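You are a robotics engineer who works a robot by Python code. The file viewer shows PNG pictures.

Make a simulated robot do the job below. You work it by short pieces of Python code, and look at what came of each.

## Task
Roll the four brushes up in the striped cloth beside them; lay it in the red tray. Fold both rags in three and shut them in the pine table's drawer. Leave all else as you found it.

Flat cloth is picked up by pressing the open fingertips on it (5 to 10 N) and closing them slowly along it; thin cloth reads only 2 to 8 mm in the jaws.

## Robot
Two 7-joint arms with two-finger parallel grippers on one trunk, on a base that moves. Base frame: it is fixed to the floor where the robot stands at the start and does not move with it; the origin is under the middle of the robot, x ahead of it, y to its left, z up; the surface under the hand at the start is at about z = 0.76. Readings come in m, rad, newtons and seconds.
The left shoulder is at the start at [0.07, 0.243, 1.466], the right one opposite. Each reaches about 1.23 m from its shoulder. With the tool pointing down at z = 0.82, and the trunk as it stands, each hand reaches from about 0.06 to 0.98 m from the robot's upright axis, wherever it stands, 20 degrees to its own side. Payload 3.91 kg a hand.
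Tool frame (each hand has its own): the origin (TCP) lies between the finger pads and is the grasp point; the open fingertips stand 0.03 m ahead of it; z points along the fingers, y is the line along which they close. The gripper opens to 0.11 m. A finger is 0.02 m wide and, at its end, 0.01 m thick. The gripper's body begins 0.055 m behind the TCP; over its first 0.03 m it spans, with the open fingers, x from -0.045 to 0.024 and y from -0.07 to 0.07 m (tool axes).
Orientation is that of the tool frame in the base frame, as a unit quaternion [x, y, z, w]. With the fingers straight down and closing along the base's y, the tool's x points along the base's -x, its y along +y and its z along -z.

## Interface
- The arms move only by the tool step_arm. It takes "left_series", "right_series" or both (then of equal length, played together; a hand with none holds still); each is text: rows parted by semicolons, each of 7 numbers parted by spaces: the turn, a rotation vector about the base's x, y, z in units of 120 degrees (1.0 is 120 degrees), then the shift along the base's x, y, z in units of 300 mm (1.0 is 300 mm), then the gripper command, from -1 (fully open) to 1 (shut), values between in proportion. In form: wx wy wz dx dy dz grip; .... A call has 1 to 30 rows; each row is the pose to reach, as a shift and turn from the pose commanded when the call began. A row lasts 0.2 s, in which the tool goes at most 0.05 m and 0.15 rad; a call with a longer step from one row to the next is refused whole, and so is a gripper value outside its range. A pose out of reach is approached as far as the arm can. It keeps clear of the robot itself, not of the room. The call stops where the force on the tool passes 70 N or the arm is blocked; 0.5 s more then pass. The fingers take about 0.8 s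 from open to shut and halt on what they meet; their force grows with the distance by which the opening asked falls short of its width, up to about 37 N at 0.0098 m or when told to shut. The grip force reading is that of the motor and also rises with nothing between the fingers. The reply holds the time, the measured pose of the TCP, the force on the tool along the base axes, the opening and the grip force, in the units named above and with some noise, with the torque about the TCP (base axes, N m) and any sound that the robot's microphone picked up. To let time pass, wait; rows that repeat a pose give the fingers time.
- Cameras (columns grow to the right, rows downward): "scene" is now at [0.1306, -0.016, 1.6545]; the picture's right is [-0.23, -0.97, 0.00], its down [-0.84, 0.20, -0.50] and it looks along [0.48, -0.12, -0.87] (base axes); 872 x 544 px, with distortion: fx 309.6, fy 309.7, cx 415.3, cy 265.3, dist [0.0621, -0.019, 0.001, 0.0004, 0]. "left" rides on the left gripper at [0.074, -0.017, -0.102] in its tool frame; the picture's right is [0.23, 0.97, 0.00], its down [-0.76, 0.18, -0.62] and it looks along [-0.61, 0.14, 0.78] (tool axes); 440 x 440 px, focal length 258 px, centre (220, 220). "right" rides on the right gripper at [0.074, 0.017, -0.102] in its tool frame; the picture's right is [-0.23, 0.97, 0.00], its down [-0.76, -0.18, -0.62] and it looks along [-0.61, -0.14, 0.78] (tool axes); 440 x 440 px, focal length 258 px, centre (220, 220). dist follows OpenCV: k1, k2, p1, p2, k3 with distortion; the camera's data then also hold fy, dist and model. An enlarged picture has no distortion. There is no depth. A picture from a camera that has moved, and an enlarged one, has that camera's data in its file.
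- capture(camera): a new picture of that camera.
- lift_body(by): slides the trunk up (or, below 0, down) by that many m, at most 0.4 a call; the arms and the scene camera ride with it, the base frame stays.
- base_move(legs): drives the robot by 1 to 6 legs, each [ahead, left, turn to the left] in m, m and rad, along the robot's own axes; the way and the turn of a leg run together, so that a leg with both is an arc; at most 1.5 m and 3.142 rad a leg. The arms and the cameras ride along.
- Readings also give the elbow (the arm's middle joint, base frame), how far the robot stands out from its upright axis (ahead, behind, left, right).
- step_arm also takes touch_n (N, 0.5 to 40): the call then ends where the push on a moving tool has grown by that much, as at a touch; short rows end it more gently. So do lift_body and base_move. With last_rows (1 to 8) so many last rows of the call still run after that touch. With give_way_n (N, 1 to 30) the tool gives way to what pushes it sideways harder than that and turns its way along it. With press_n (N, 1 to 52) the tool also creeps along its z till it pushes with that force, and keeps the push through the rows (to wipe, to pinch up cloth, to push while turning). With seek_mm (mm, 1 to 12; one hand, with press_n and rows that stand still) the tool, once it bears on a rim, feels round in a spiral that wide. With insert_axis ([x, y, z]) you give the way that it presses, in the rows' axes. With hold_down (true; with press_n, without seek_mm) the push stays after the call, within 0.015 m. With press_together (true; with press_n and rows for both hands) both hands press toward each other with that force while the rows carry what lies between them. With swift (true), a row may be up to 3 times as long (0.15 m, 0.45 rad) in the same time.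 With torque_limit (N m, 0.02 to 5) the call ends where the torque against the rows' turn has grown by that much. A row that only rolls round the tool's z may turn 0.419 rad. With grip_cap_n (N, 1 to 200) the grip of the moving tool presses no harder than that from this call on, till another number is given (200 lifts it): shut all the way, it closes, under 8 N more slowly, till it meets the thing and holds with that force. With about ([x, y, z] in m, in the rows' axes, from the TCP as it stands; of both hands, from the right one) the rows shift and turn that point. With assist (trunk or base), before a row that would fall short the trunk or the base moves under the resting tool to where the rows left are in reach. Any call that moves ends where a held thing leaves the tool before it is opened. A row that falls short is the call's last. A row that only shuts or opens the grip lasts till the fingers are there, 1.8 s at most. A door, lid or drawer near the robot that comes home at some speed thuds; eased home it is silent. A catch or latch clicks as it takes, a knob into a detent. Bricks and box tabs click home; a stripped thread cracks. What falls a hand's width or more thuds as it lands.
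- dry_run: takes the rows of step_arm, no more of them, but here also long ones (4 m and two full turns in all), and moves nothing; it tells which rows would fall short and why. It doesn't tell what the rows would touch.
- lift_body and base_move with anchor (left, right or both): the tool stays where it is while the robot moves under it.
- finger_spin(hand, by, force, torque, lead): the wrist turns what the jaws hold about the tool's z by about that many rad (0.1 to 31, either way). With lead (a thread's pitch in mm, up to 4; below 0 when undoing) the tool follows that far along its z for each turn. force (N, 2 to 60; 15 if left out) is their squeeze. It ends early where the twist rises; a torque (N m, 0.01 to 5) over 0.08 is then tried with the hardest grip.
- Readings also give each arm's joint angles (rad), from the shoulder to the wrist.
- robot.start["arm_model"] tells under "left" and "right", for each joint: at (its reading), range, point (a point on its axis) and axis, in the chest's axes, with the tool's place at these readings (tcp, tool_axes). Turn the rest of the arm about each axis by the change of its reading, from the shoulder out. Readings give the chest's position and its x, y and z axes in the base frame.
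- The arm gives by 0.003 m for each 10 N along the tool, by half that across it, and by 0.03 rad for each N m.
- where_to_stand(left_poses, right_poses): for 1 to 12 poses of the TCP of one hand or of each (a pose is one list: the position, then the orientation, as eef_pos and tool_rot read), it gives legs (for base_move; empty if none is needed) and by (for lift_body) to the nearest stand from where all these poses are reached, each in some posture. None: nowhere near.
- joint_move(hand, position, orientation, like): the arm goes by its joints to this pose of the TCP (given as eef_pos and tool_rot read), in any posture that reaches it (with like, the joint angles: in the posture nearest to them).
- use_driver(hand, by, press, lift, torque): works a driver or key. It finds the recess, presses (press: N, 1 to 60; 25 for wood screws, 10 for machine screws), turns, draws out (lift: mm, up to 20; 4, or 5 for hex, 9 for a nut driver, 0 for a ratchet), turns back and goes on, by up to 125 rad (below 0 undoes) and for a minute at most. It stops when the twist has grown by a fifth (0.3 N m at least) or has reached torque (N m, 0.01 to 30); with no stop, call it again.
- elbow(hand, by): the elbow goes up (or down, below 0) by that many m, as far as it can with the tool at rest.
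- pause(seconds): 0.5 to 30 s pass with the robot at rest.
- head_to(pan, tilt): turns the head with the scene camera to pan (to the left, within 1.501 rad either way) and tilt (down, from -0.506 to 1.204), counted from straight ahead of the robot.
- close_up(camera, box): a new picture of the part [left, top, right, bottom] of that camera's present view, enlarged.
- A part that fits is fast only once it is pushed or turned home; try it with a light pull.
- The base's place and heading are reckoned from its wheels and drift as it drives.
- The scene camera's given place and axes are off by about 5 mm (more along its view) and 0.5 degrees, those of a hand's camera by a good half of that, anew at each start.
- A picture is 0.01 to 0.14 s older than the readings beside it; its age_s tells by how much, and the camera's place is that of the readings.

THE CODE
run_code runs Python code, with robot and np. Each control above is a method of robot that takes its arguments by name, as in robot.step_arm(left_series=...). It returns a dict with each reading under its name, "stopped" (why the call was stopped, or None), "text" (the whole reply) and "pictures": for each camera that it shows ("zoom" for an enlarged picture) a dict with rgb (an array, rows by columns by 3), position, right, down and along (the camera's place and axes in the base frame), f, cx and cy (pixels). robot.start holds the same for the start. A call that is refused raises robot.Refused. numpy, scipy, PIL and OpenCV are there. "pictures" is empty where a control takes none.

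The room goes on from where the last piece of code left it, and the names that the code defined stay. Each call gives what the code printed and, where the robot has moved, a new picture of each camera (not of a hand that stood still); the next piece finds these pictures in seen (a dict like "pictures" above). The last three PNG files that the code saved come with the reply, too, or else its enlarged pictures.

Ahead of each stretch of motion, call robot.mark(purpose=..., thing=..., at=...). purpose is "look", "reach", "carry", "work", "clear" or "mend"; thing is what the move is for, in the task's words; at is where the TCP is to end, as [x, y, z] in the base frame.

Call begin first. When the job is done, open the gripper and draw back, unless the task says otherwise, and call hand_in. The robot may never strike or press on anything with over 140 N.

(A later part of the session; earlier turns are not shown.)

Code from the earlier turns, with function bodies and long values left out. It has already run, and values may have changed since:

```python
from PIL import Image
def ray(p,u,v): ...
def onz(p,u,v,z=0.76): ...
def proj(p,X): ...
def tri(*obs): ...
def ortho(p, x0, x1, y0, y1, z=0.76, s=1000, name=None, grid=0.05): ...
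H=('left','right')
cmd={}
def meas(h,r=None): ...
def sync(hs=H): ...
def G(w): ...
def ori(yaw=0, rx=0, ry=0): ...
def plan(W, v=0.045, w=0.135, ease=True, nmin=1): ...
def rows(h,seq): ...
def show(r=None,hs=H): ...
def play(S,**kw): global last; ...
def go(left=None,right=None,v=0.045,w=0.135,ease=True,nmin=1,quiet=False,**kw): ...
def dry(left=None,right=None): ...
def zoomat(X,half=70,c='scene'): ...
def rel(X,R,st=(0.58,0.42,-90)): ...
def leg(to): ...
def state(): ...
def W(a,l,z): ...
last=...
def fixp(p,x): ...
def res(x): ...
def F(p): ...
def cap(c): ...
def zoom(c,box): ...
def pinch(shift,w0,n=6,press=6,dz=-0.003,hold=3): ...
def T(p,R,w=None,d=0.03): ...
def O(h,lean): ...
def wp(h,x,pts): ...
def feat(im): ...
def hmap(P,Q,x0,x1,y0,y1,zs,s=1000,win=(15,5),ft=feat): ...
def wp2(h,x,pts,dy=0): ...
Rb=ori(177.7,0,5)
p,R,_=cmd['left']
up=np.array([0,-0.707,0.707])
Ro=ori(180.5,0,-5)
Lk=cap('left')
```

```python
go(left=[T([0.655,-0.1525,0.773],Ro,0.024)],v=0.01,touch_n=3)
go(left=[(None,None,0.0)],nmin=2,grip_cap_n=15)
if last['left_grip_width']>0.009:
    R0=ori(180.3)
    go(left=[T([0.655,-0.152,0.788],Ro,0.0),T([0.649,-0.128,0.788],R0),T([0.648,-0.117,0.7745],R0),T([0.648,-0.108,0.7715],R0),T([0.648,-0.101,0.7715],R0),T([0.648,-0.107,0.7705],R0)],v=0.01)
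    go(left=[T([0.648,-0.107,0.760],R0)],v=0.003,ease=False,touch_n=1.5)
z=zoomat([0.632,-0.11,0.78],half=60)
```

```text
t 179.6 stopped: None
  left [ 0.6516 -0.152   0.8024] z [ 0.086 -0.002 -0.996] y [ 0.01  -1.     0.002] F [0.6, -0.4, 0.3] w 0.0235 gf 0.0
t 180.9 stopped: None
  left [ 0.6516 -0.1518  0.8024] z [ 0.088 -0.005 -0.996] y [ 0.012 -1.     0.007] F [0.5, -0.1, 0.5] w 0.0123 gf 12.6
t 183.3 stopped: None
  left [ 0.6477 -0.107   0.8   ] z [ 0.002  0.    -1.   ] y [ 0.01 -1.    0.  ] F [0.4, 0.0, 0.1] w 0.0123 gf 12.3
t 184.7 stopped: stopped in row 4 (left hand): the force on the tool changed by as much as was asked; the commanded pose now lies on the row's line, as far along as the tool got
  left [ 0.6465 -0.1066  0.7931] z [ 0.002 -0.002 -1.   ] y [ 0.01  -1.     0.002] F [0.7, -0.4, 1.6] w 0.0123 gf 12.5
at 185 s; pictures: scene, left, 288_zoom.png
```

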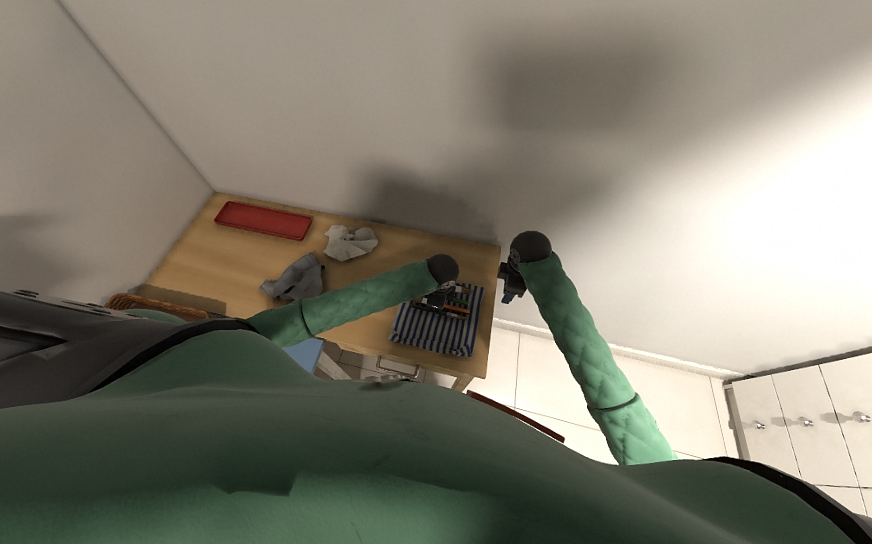

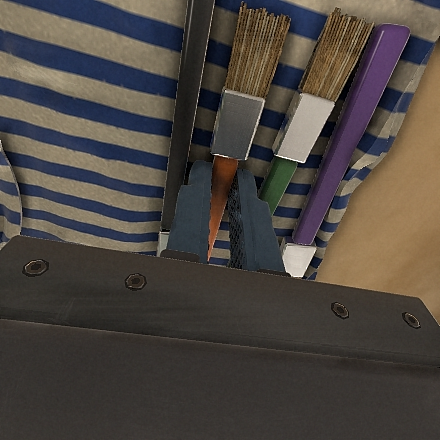

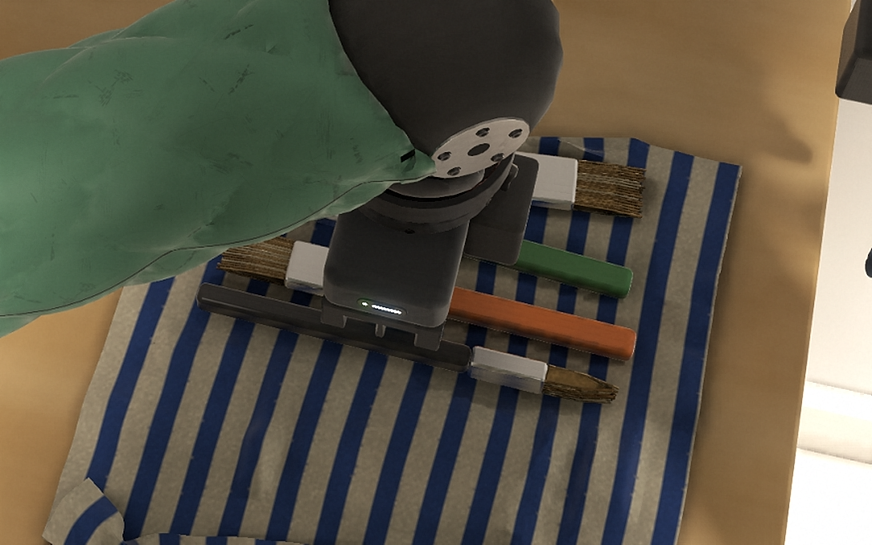

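```python
p,R,_=cmd['left']
play({'left':[(p+[0,-0.001,0.0005],R,0.018)]*2})
robot.mark(purpose='mend',thing='green brush',at=[0.644,-0.137,0.793])
go(left=[T([0.647,-0.108,0.782],R0,0.018),T([0.645,-0.125,0.789],R0,0.021),T([0.644,-0.137,0.782],ori(179.5),0.021),T([0.644,-0.137,0.7645],ori(179.5))],v=0.014,touch_n=4)
if not last['stopped']:
    go(left=[(None,None,0.0)],nmin=2)
    if last['left_grip_width']>0.009:
        go(left=[T([0.644,-0.136,0.779],R0,0.0),T([0.639,-0.112,0.783],R0),T([0.638,-0.107,0.779],R0)],v=0.012)
        go(left=[T([0.638,-0.107,0.768],R0)],v=0.003,ease=False,touch_n=1.5)
z=zoomat([0.632,-0.11,0.78],half=60)
```

```text
t 188.6 stopped: None
  left [ 0.6446 -0.1369  0.7944] z [-0.006  0.002 -1.   ] y [-0.008 -1.    -0.002] F [0.6, 0.0, 0.3] w 0.0213 gf 0.1
t 189.8 stopped: None
  left [ 0.6442 -0.1371  0.794 ] z [-0.006  0.    -1.   ] y [-0.016 -1.     0.   ] F [0.5, -0.1, 0.3] w 0.0123 gf 13.0
t 191.3 stopped: None
  left [ 0.6388 -0.1076  0.8087] z [-0.006  0.    -1.   ] y [-0.002 -1.     0.   ] F [0.7, 0.2, 0.0] w 0.0123 gf 12.8
t 192.6 stopped: stopped in row 4 (left hand): the force on the tool changed by as much as was asked; the commanded pose now lies on the row's line, as far along as the tool got
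  left [ 0.6386 -0.1071  0.8024] z [-0.006  0.002 -1.   ] y [-0.002 -1.    -0.002] F [0.7, 0.0, 1.0] w 0.0123 gf 13.0
at 193 s; pictures: scene, left, 296_zoom.png
```

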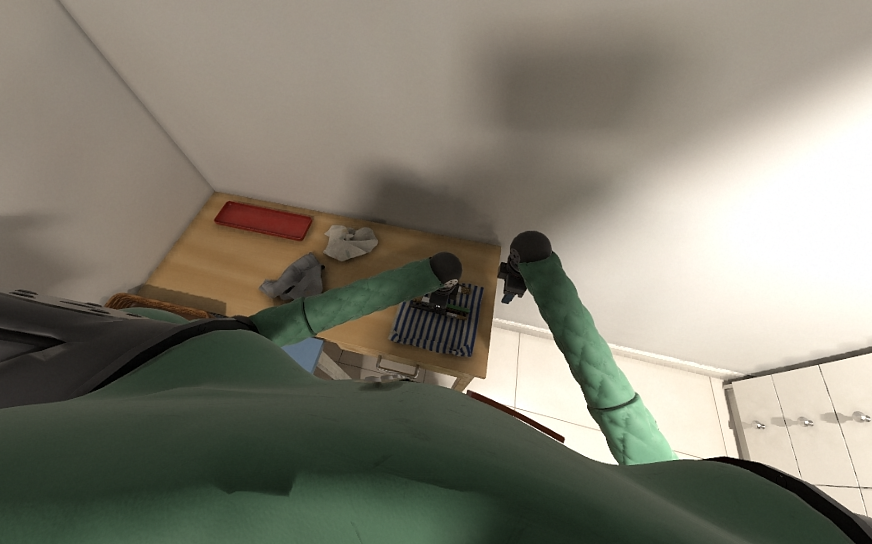

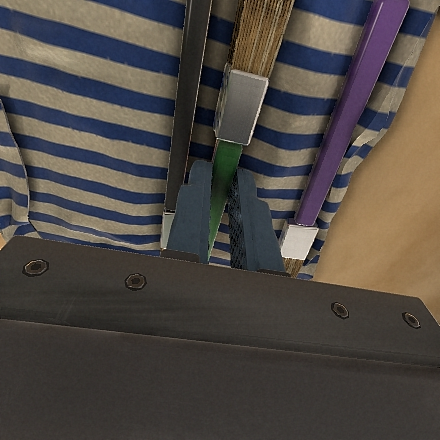

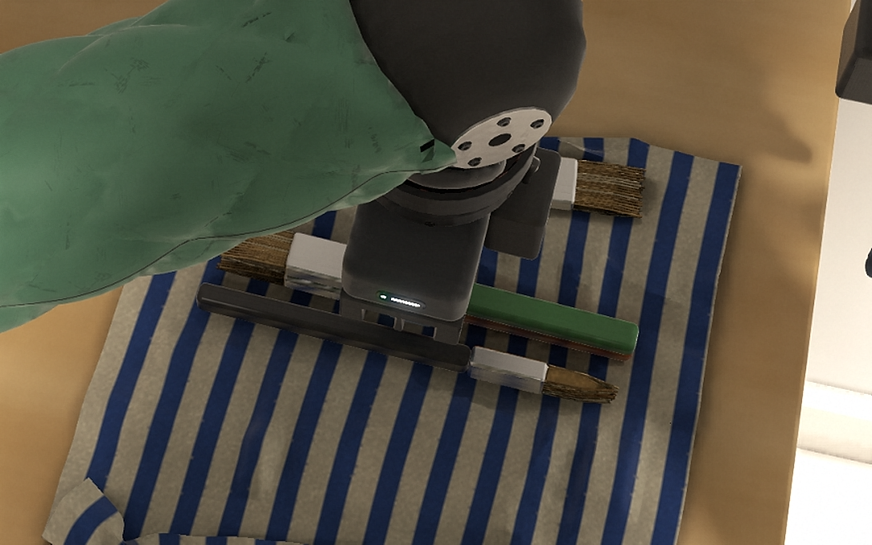

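```python
Lk=cap('left');print('purple',onz(Lk,392,2,0.771),onz(Lk,304,224,0.771))
p,R,_=cmd['left']
play({'left':[(p+[0,-0.001,0.0005],R,0.018)]*2})
robot.mark(purpose='mend',thing='purple brush',at=[0.633,-0.1695,0.795])
Rq=ori(187.5)
go(left=[T([0.638,-0.109,0.791],R0,0.018),T([0.635,-0.15,0.796],ori(185),0.021),T([0.633,-0.169,0.784],Rq,0.021),T([0.633,-0.169,0.7655],Rq)],v=0.014,touch_n=4)
if not last['stopped']:
    go(left=[(None,None,0.0)],nmin=2)
    if 0.009<last['left_grip_width']<0.0135:
        go(left=[T([0.633,-0.168,0.786],Rq,0.0),T([0.627,-0.12,0.796],ori(181)),T([0.625,-0.1065,0.79],R0)],v=0.014)
        go(left=[T([0.625,-0.1065,0.778],R0)],v=0.003,ease=False,touch_n=1.5)
z=zoomat([0.632,-0.12,0.78],half=60)
```

```text
purple [ 0.7308 -0.155   0.771 ] [ 0.6181 -0.1693  0.771 ]
t 197.6 stopped: None
  left [ 0.6331 -0.1686  0.7954] z [ 0.006 -0.004 -1.   ] y [ 0.132 -0.991  0.004] F [0.0, -0.6, 0.4] w 0.0213 gf 0.0
t 199.1 stopped: None
  left [ 0.6328 -0.1691  0.7955] z [-0.002 -0.    -1.   ] y [ 0.132 -0.991 -0.   ] F [0.6, 0.3, 0.8] w 0.0123 gf 12.9
t 201.1 stopped: None
  left [ 0.6252 -0.1062  0.8197] z [ 0.004 -0.002 -1.   ] y [ 0.008 -1.     0.002] F [0.4, -0.3, 0.0] w 0.0123 gf 12.9
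t 202.5 stopped: stopped in row 5 (left hand): the force on the tool changed by as much as was asked; the commanded pose now lies on the row's line, as far along as the tool got
  left [ 0.6254 -0.1067  0.8132] z [ 0.004  0.    -1.   ] y [ 0.01 -1.    0.  ] F [0.5, 0.2, 0.6] w 0.0123 gf 12.6
at 203 s; pictures: scene, left, 305_zoom.png
```

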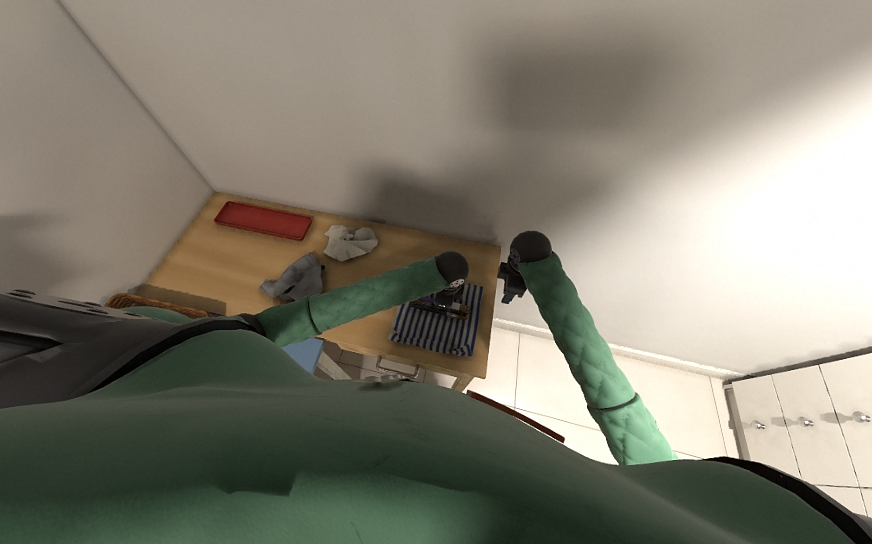

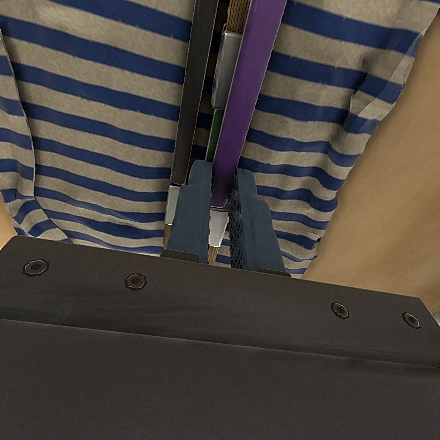

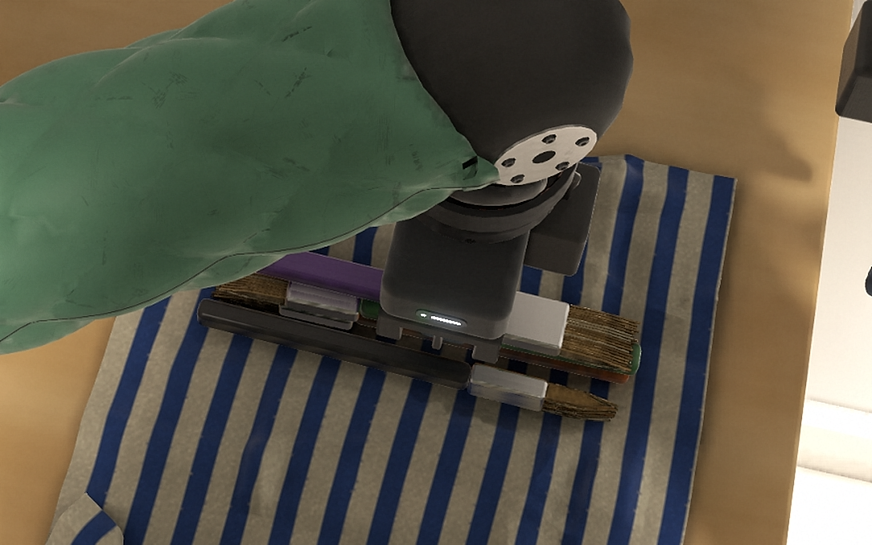

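```python
p,R,_=cmd['left']
play({'left':[(p+[0,0,0.0005],R,0.019)]*2})
robot.mark(purpose='reach',thing='striped cloth',at=[0.715,-0.165,0.792])
go(left=[(p+[0,0,0.018],R,0.02),([0.68,-0.14,0.845],ori(180),0.03),([0.715,-0.165,0.835],ori(180),0.03)],right=[(None,None,None),([0.51,-0.18,0.86],ori(0),0.04),([0.555,-0.185,0.835],ori(0),0.03)],v=0.03,grip_cap_n=200)
c12=zoomat([0.637,-0.13,0.77],half=60);a9=zoom('right',[110,20,350,260]);b9=zoom('left',[110,20,350,260])
Image.fromarray(np.hstack([a9['rgb'],b9['rgb']])).save('o1.png');Image.fromarray(c12['rgb']).save('o2.png')
Image.fromarray(np.hstack([ortho(q,0.49,0.78,-0.23,-0.06,z=0.763,s=2400,grid=0.02) for q in (cap('right'),cap('left'))])).save('o3.png')
```

```text
t 206.2 stopped: None
  left [ 0.7144 -0.1654  0.8353] z [-0.006 -0.002 -1.   ] y [ 0.002 -1.     0.002] F [0.6, -0.1, 0.7] w 0.0293 gf 0.1
  right [ 0.5556 -0.1837  0.8324] z [ 0.     0.004 -1.   ] y [0.002 1.    0.004] F [0.1, 0.2, 0.0] w 0.0315 gf 0.0
at 206 s; pictures: scene, right, left, o1.png, o2.png, o3.png
```

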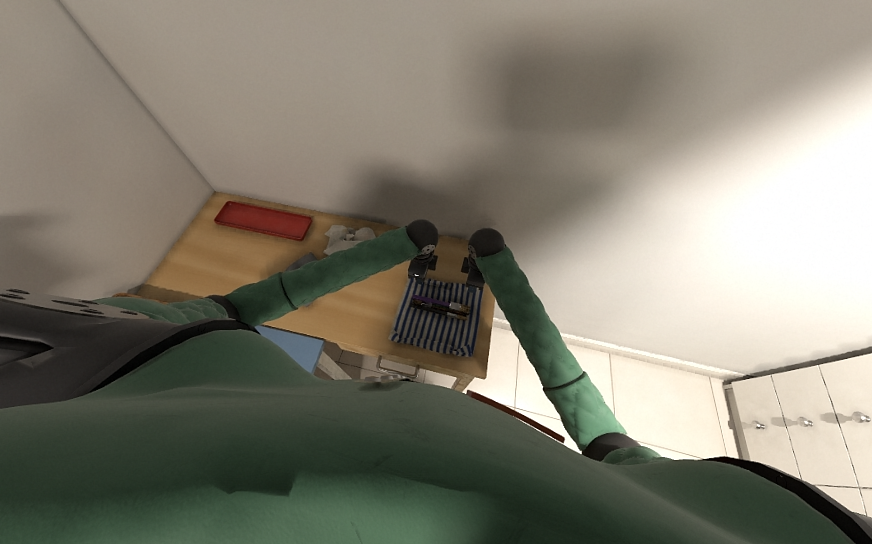

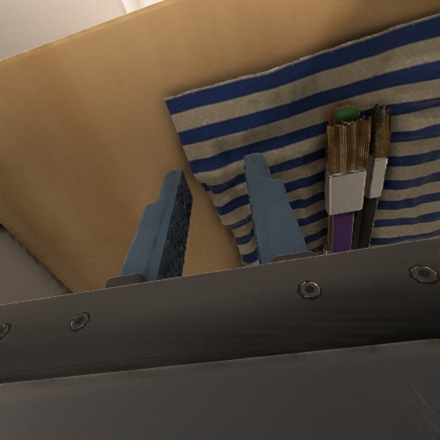

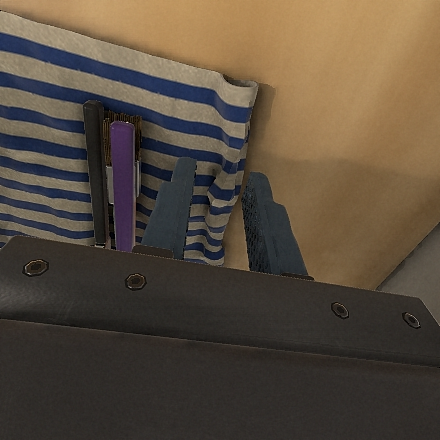

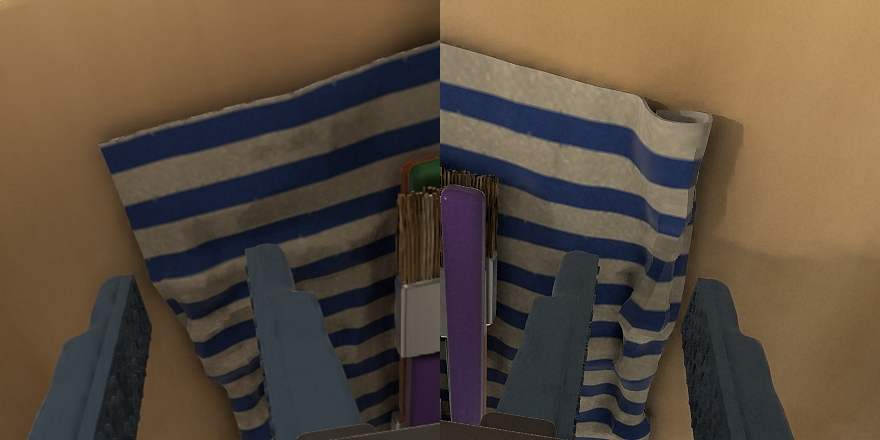

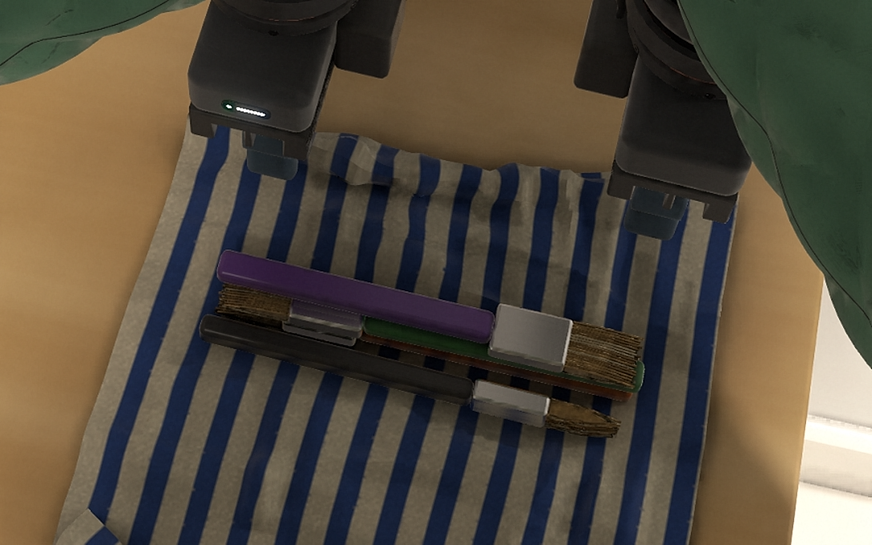

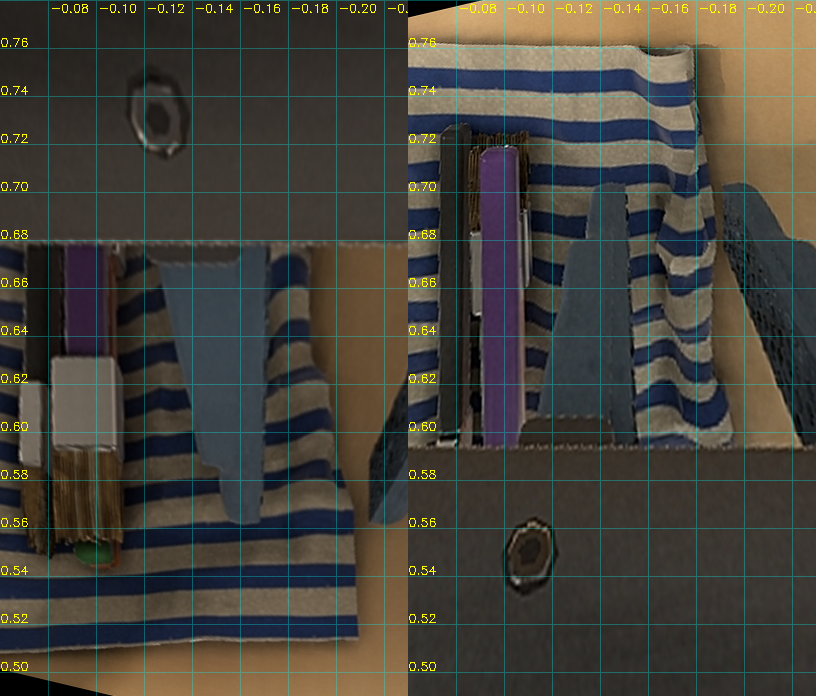

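```python
go(left=[([0.718,-0.167,0.815],None,0.036),([0.718,-0.167,0.7955],None,None)],right=[([0.55,-0.1875,0.815],None,0.03),([0.55,-0.1875,0.7965],None,None)],v=0.02)
robot.mark(purpose='work',thing='striped cloth',at=[0.718,-0.075,0.82])
pinch({'right':[0,0.008,0]},0.030,dz=-0.004)
p,R,_=cmd['left']
play({'left':[(p+np.array([0,0.003,0])*k,R,0.036*(1-k)) for k in (0.25,0.5,0.75,1,1)]});show()
z=zoomat([0.632,-0.14,0.78],half=60)
```

```text
t 207.3 stopped: None
  left [ 0.7179 -0.1672  0.7961] z [ 0.     0.002 -1.   ] y [ 0.    -1.    -0.002] F [0.5, -0.3, 0.3] w 0.0362 gf 0.1
  right [ 0.55   -0.1864  0.7944] z [ 0.     0.002 -1.   ] y [0.002 1.    0.002] F [0.1, 0.0, 0.1] w 0.0315 gf 0.1
t 209.4 stopped: None
  right [ 0.5498 -0.1804  0.7921] z [-0.    -0.002 -1.   ] y [ 0.004  1.    -0.002] F [-0.5, -1.8, 7.8] w 0.0022 gf 37.1
t 215.7 stopped: None
  left [ 0.7176 -0.1638  0.7962] z [ 0.    -0.004 -1.   ] y [ 0.002 -1.     0.004] F [0.3, -0.6, 0.1] w 0.0025 gf 20.2
  right [ 0.5499 -0.1801  0.7921] z [-0.    -0.002 -1.   ] y [ 0.004  1.    -0.002] F [-0.5, -1.8, 7.0] w 0.0022 gf 37.1
at 216 s; pictures: scene, right, left, 320_zoom.png
```

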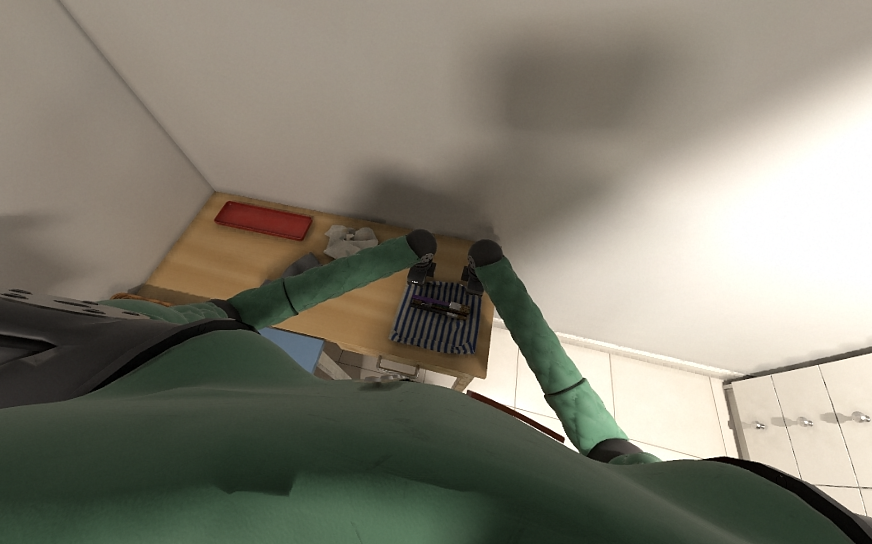

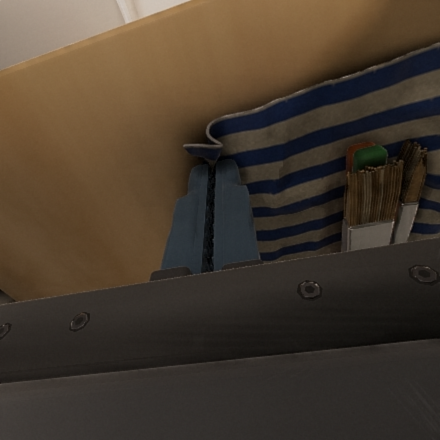

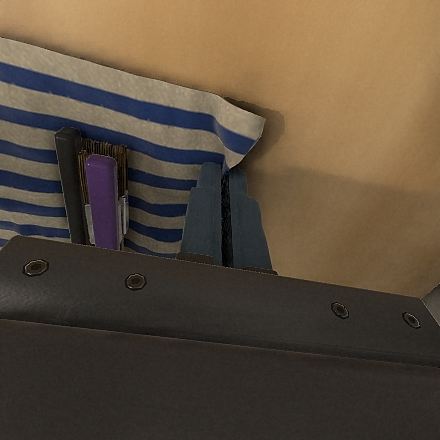

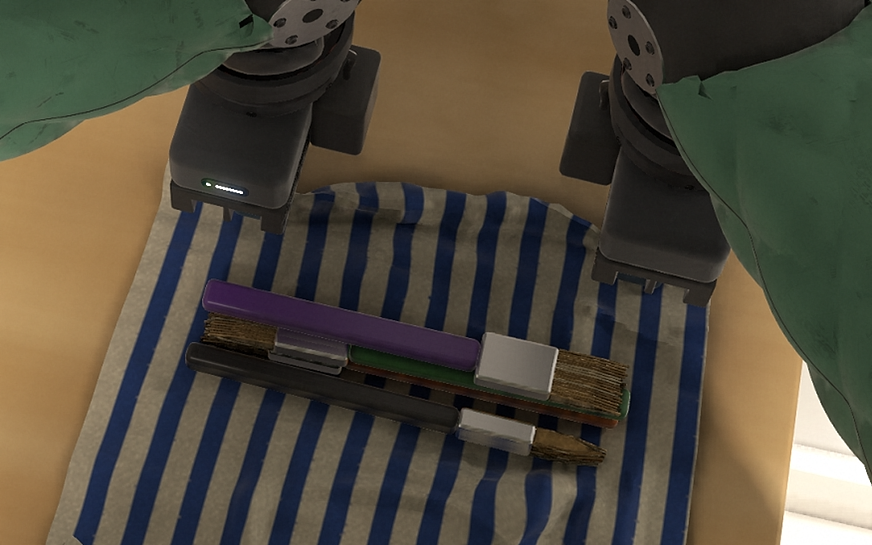

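```python
YAW=0.3; YB={'left':180+YAW,'right':YAW}
for h in H: cmd[h][2]=0.0
pl=[(-0.158,0.782,4,0.0),(-0.143,0.799,14,None),(-0.118,0.809,28,None),(-0.097,0.802,42,None)]
pr=[(-0.173,0.783,4,0.0),(-0.152,0.806,14,None),(-0.118,0.817,28,None),(-0.089,0.802,42,None)]
go(left=wp('left',0.718,pl),right=wp('right',0.55,pr),v=0.015,w=0.1)
z=zoomat([0.632,-0.11,0.78],half=60)
```

```text
t 218.3 stopped: None
  left [ 0.7175 -0.0764  0.824 ] z [ 0.001 -0.67  -0.742] y [ 0.002 -0.742  0.67 ] F [0.2, 0.2, -0.3] w 0.0025 gf 19.9
  right [ 0.5503 -0.0678  0.8215] z [ 0.009 -0.662 -0.749] y [-0.012  0.749 -0.662] F [0.3, 0.2, 0.2] w 0.0022 gf 37.1
at 218 s; pictures: scene, right, left, 324_zoom.png
```

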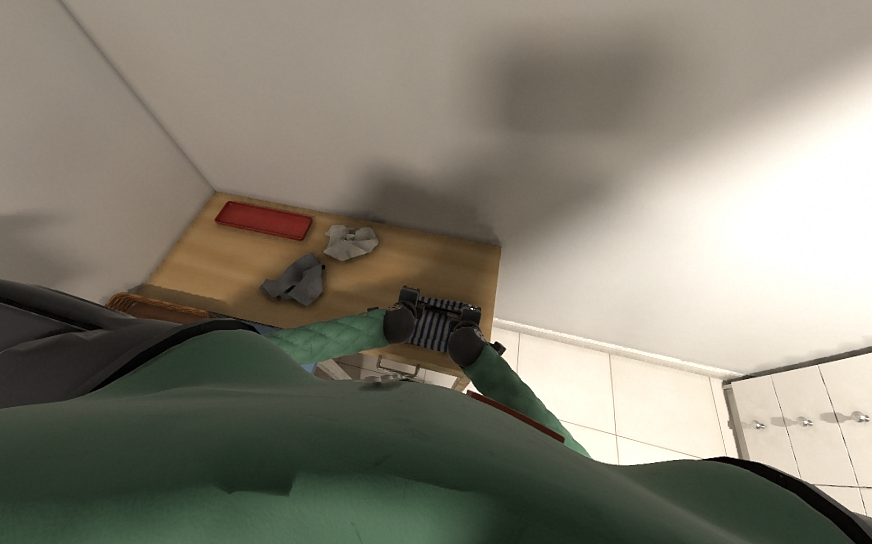

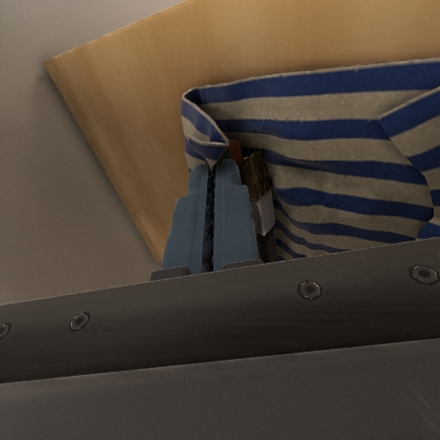

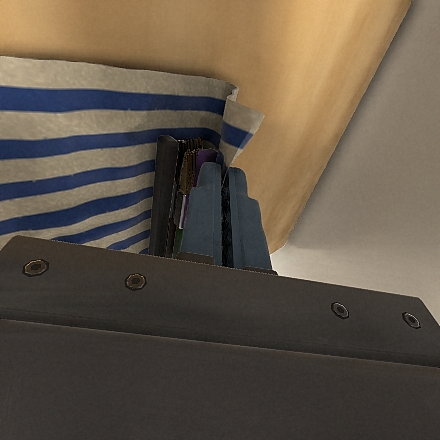

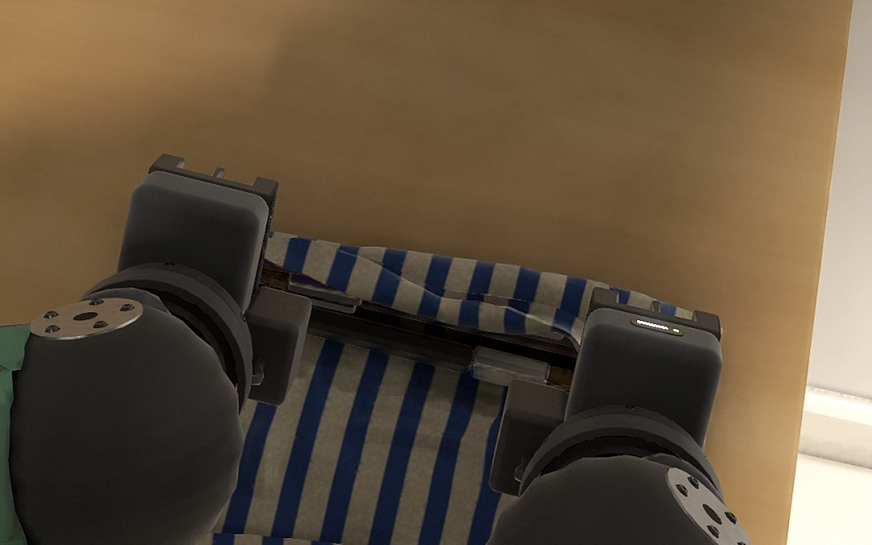

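```python
for h in H: cmd[h][2]=0.003
def both(pl,pr,xl=0.718,xr=0.55,**kw): return go(left=wp('left',xl,pl),right=wp('right',xr,pr),**kw)
both([(-0.095,0.805,45,0.013)],[(-0.087,0.805,45,0.013)],nmin=3,quiet=True)
both([(-0.082,0.807,45,0.016),(-0.066,0.822,35,0.018),(-0.095,0.842,12,0.018),(-0.125,0.83,0,0.018)],[(-0.074,0.807,45,0.016),(-0.058,0.822,35,0.018),(-0.09,0.842,12,0.018),(-0.125,0.83,0,0.018)],v=0.025,w=0.12)
c13=zoomat([0.637,-0.10,0.78],half=55);a10=zoom('right',[130,30,370,270]);b10=zoom('left',[70,30,310,270])
Image.fromarray(np.hstack([a10['rgb'],b10['rgb']])).save('o1.png');Image.fromarray(c13['rgb']).save('o2.png')
```

```text
t 221.7 stopped: None
  left [ 0.7176 -0.1248  0.8607] z [ 0.    -0.004 -1.   ] y [ 0.002 -1.     0.004] F [0.3, -0.2, -0.3] w 0.0182 gf 0.0
  right [ 0.5502 -0.1235  0.8572] z [-0.002  0.006 -1.   ] y [-0.01   1.     0.006] F [0.5, 0.2, 0.2] w 0.018 gf 0.1
at 222 s; pictures: scene, right, left, o1.png, o2.png
```

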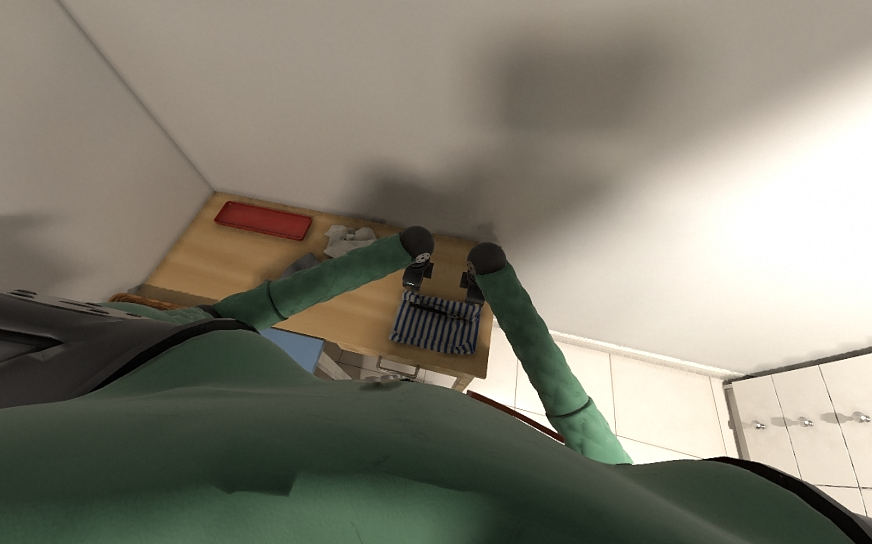

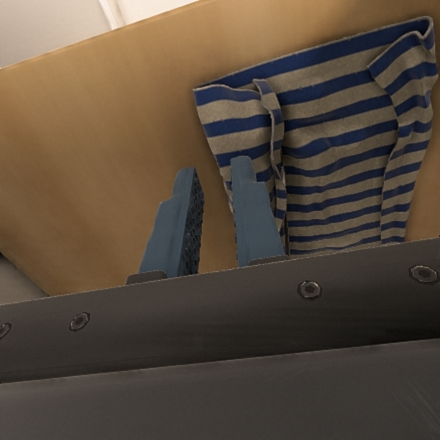

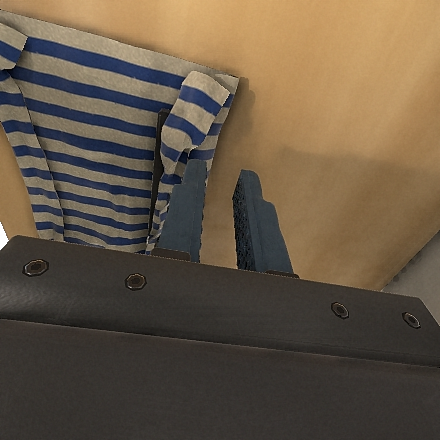

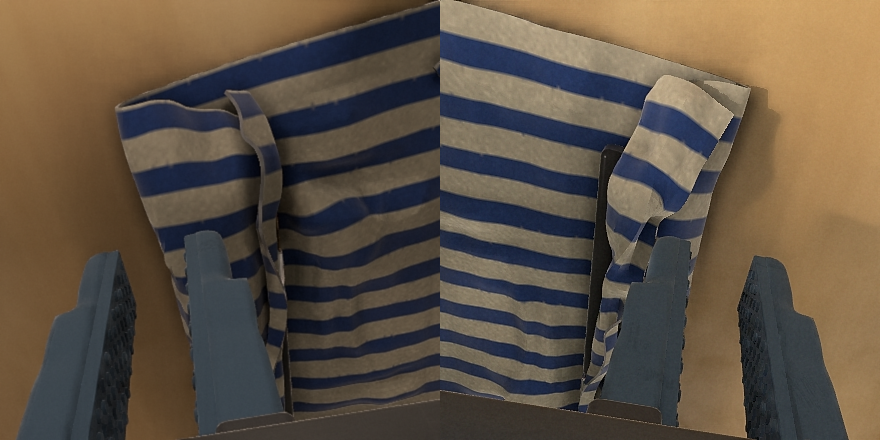

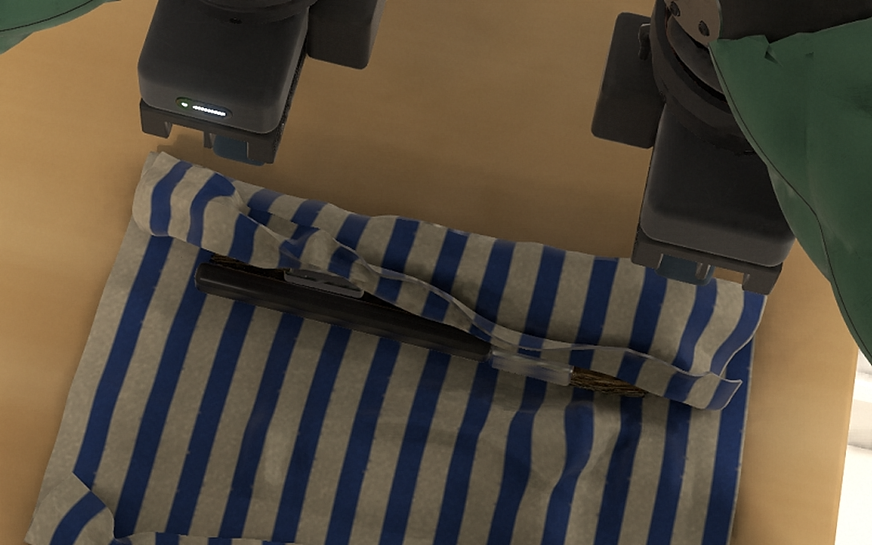

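```python
print('L corner',tri((b10,297,117),(c13,160,152)),'L crease',tri((b10,222,76),(c13,137,226)),'L notch',tri((b10,232,212),(c13,234,187)))
print('L fold',onz(b10,311,87,0.765),'R corner',tri((a10,226,92),(c13,741,381)),'R fold',tri((a10,117,107),(c13,766,293)))
c14=zoomat([0.73,-0.10,0.785],half=25);b11=zoom('left',[140,50,260,170])
Image.fromarray(np.hstack([c14['rgb'][50:490],b11['rgb']])).save('o1.png')
```

```text
L corner (array([ 0.7545, -0.1235,  0.7815]), [0.0010898617138661523, 0.0010898617138660552]) L crease (array([ 0.7576, -0.0959,  0.7665]), [0.00015720418423750902, 0.00015720418423749322]) L notch (array([ 0.7211, -0.1082,  0.798 ]), [0.00029593441607690386, 0.00029593441607690007])
L fold [ 0.7614 -0.1283  0.765 ] R corner (array([ 0.5155, -0.0932,  0.7683]), [0.0013664248992741634, 0.0013664248992741]) R fold (array([ 0.512 , -0.1336,  0.7635]), [0.0009477008139249436, 0.000947700813925015])
at 222 s; pictures: o1.png
```

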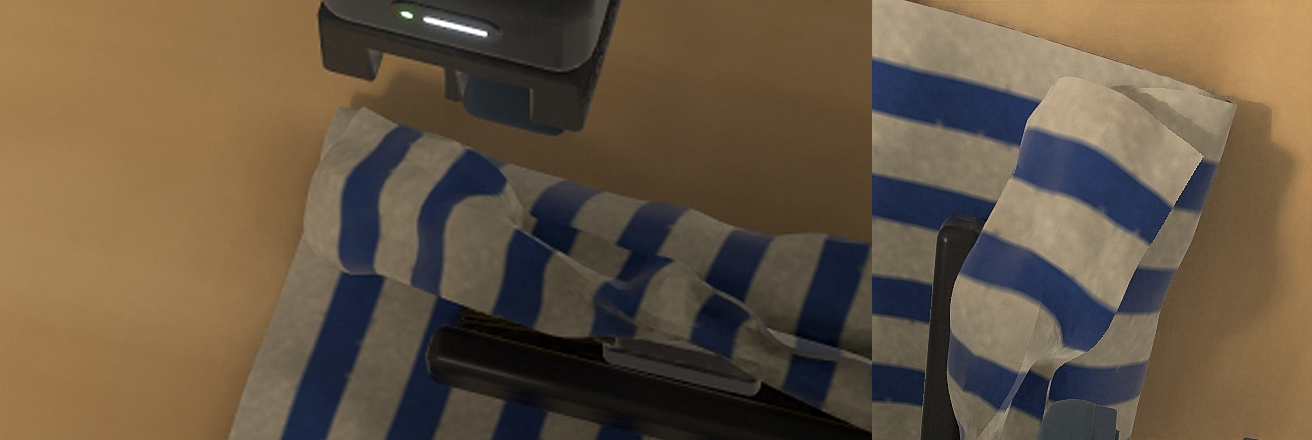

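```python
robot.mark(purpose='work',thing='striped cloth',at=[0.742,-0.04,0.80])
both([(-0.150,0.805,0,0.005),(-0.150,0.779,0,None)],[(-0.135,0.81,0,0.005),(-0.135,0.7975,0,None)],xl=0.743,xr=0.562,v=0.02,quiet=True)
both([(-0.130,0.781,0,None),(-0.110,0.790,0,None),(-0.088,0.788,0,None),(-0.066,0.775,0,None),(-0.045,0.767,0,None)],
     [(-0.12,0.7975,0,None),(-0.10,0.7975,0,None),(-0.078,0.794,0,None),(-0.058,0.784,0,None),(-0.045,0.771,0,None)],xl=0.743,xr=0.562,v=0.012)
c15=zoomat([0.637,-0.09,0.78],half=58)
```

```text
t 225.3 stopped: None
  left [ 0.7428 -0.0444  0.797 ] z [-0.002 -0.004 -1.   ] y [ 0.002 -1.     0.004] F [0.2, -0.5, 0.6] w 0.0045 gf 0.2
  right [ 0.5624 -0.0435  0.7978] z [-0.002  0.006 -1.   ] y [-0.008  1.     0.006] F [0.1, 0.0, 0.1] w 0.0057 gf 0.1
at 225 s; pictures: scene, right, left, 339_zoom.png
```

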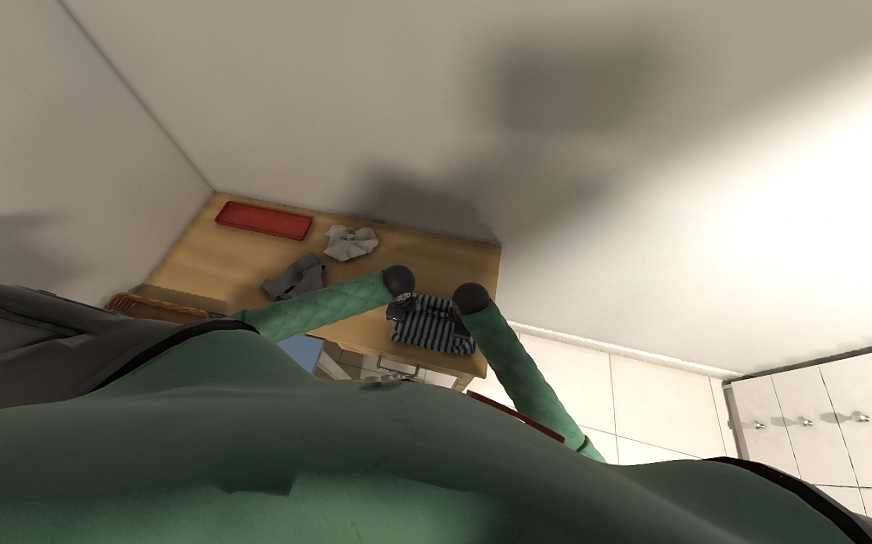

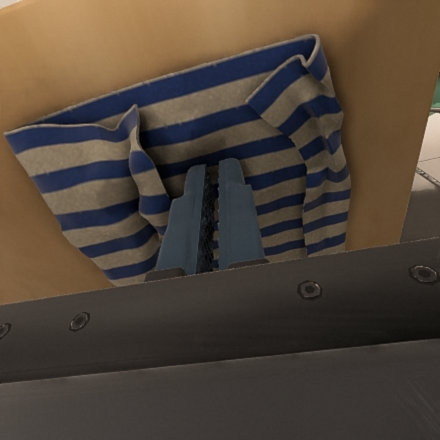

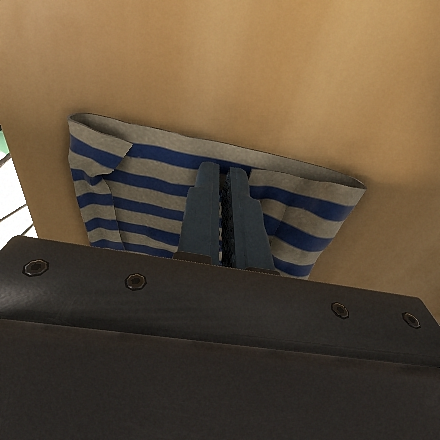

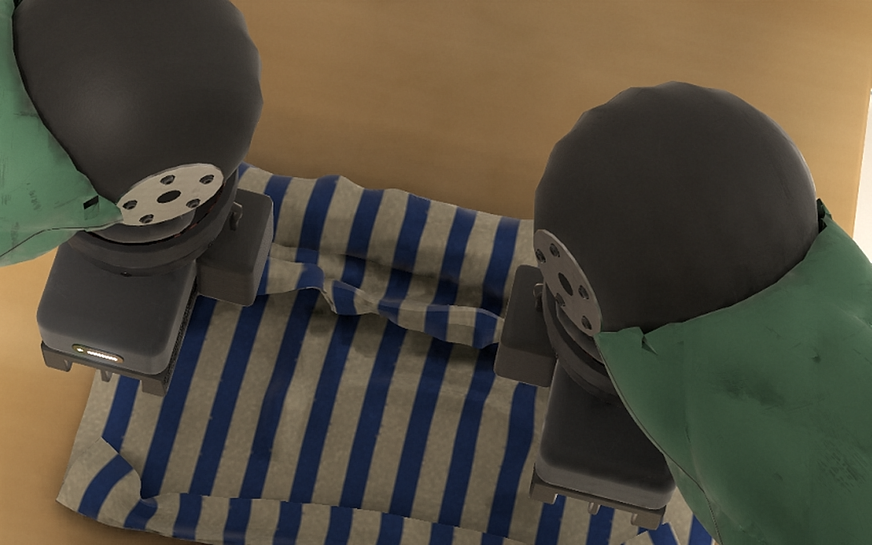

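```python
c16=zoomat([0.637,0.0,0.765],half=65);a11=zoom('right',[220,10,380,170]);b12=zoom('left',[40,90,200,250])
Image.fromarray(np.hstack([a11['rgb'],b12['rgb']])).save('o1.png');Image.fromarray(c16['rgb']).save('o2.png')
Image.fromarray(np.hstack([ortho(q,0.49,0.78,-0.08,0.07,z=0.766,s=2400,grid=0.02) for q in (c16,cap('right'),cap('left'))])).save('o3.png')
```

```text
at 225 s; pictures: o1.png, o2.png, o3.png
```

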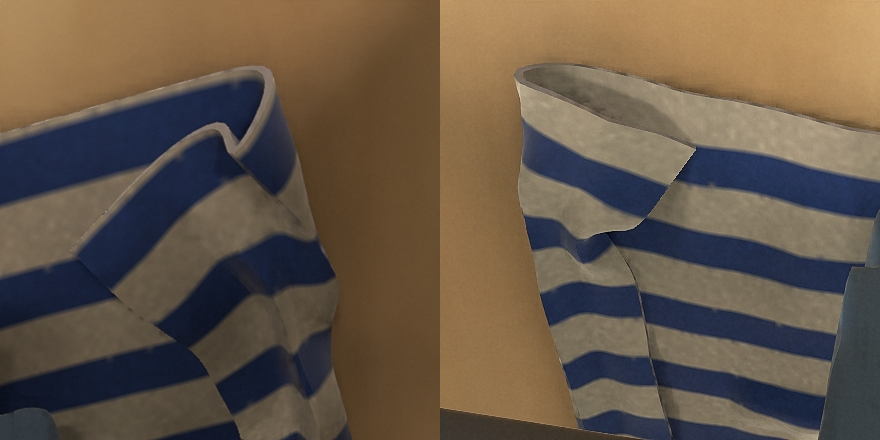

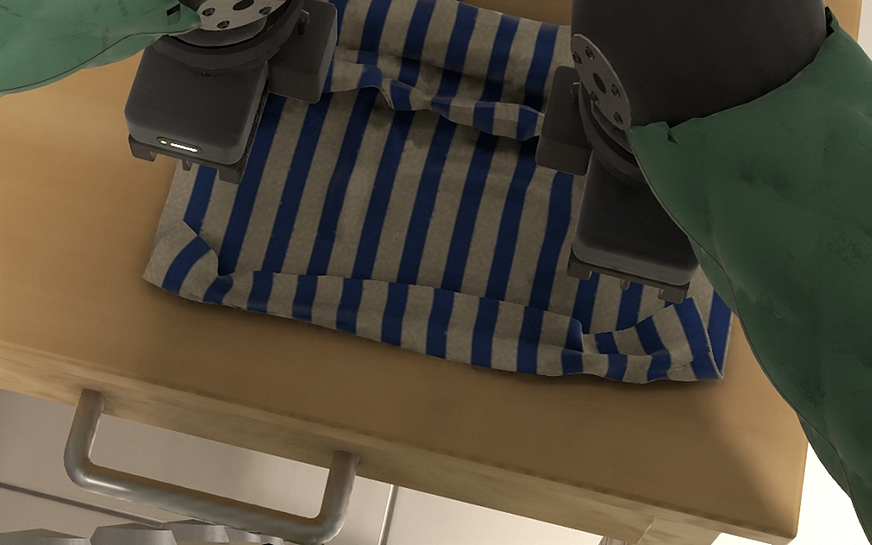

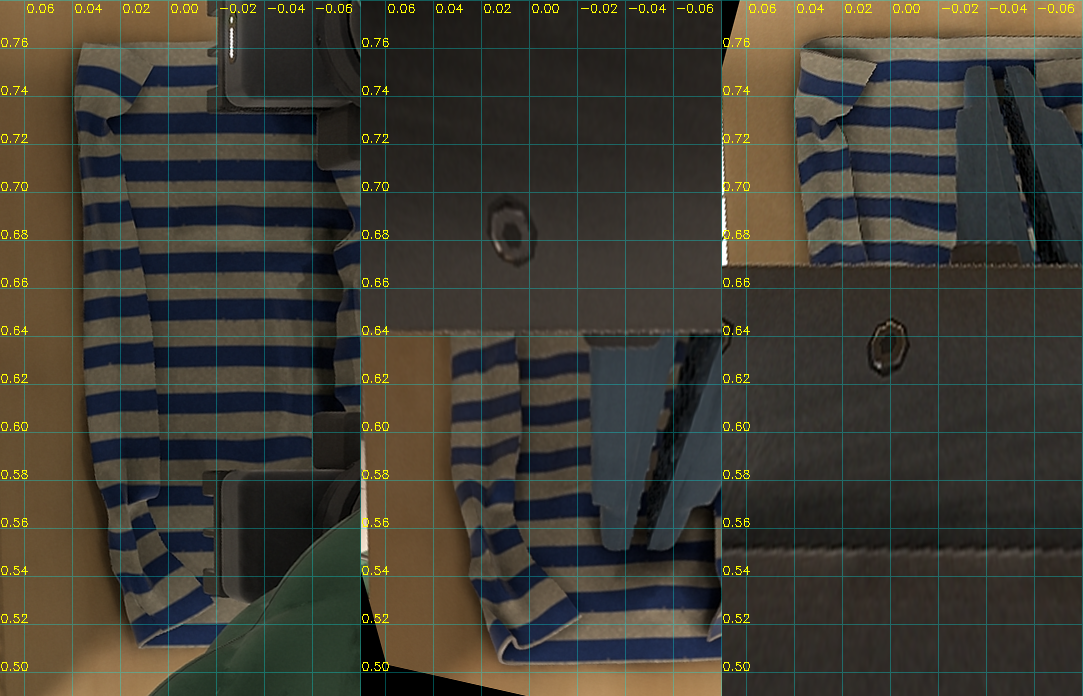

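```python
robot.mark(purpose='reach',thing='striped cloth',at=[0.745,0.04,0.80])
go(left=[([0.744,-0.02,0.812],None,0.012),([0.745,0.008,0.806],None,0.016),([0.745,0.008,0.796],None,None)],right=[([0.55,-0.035,0.812],None,0.012),([0.536,-0.02,0.806],None,0.016),([0.536,-0.02,0.797],None,None)],v=0.015)
z=zoomat([0.637,0.0,0.765],half=65)
```

```text
t 227.2 stopped: None
  left [0.7447 0.0083 0.7964] z [-0.004 -0.002 -1.   ] y [ 0.002 -1.     0.002] F [0.4, -0.2, 0.2] w 0.0165 gf 0.0
  right [ 0.5357 -0.0181  0.7946] z [ 0.004  0.008 -1.   ] y [-0.01   1.     0.008] F [0.1, 0.2, 0.1] w 0.0158 gf 0.0
at 227 s; pictures: scene, right, left, 349_zoom.png
```

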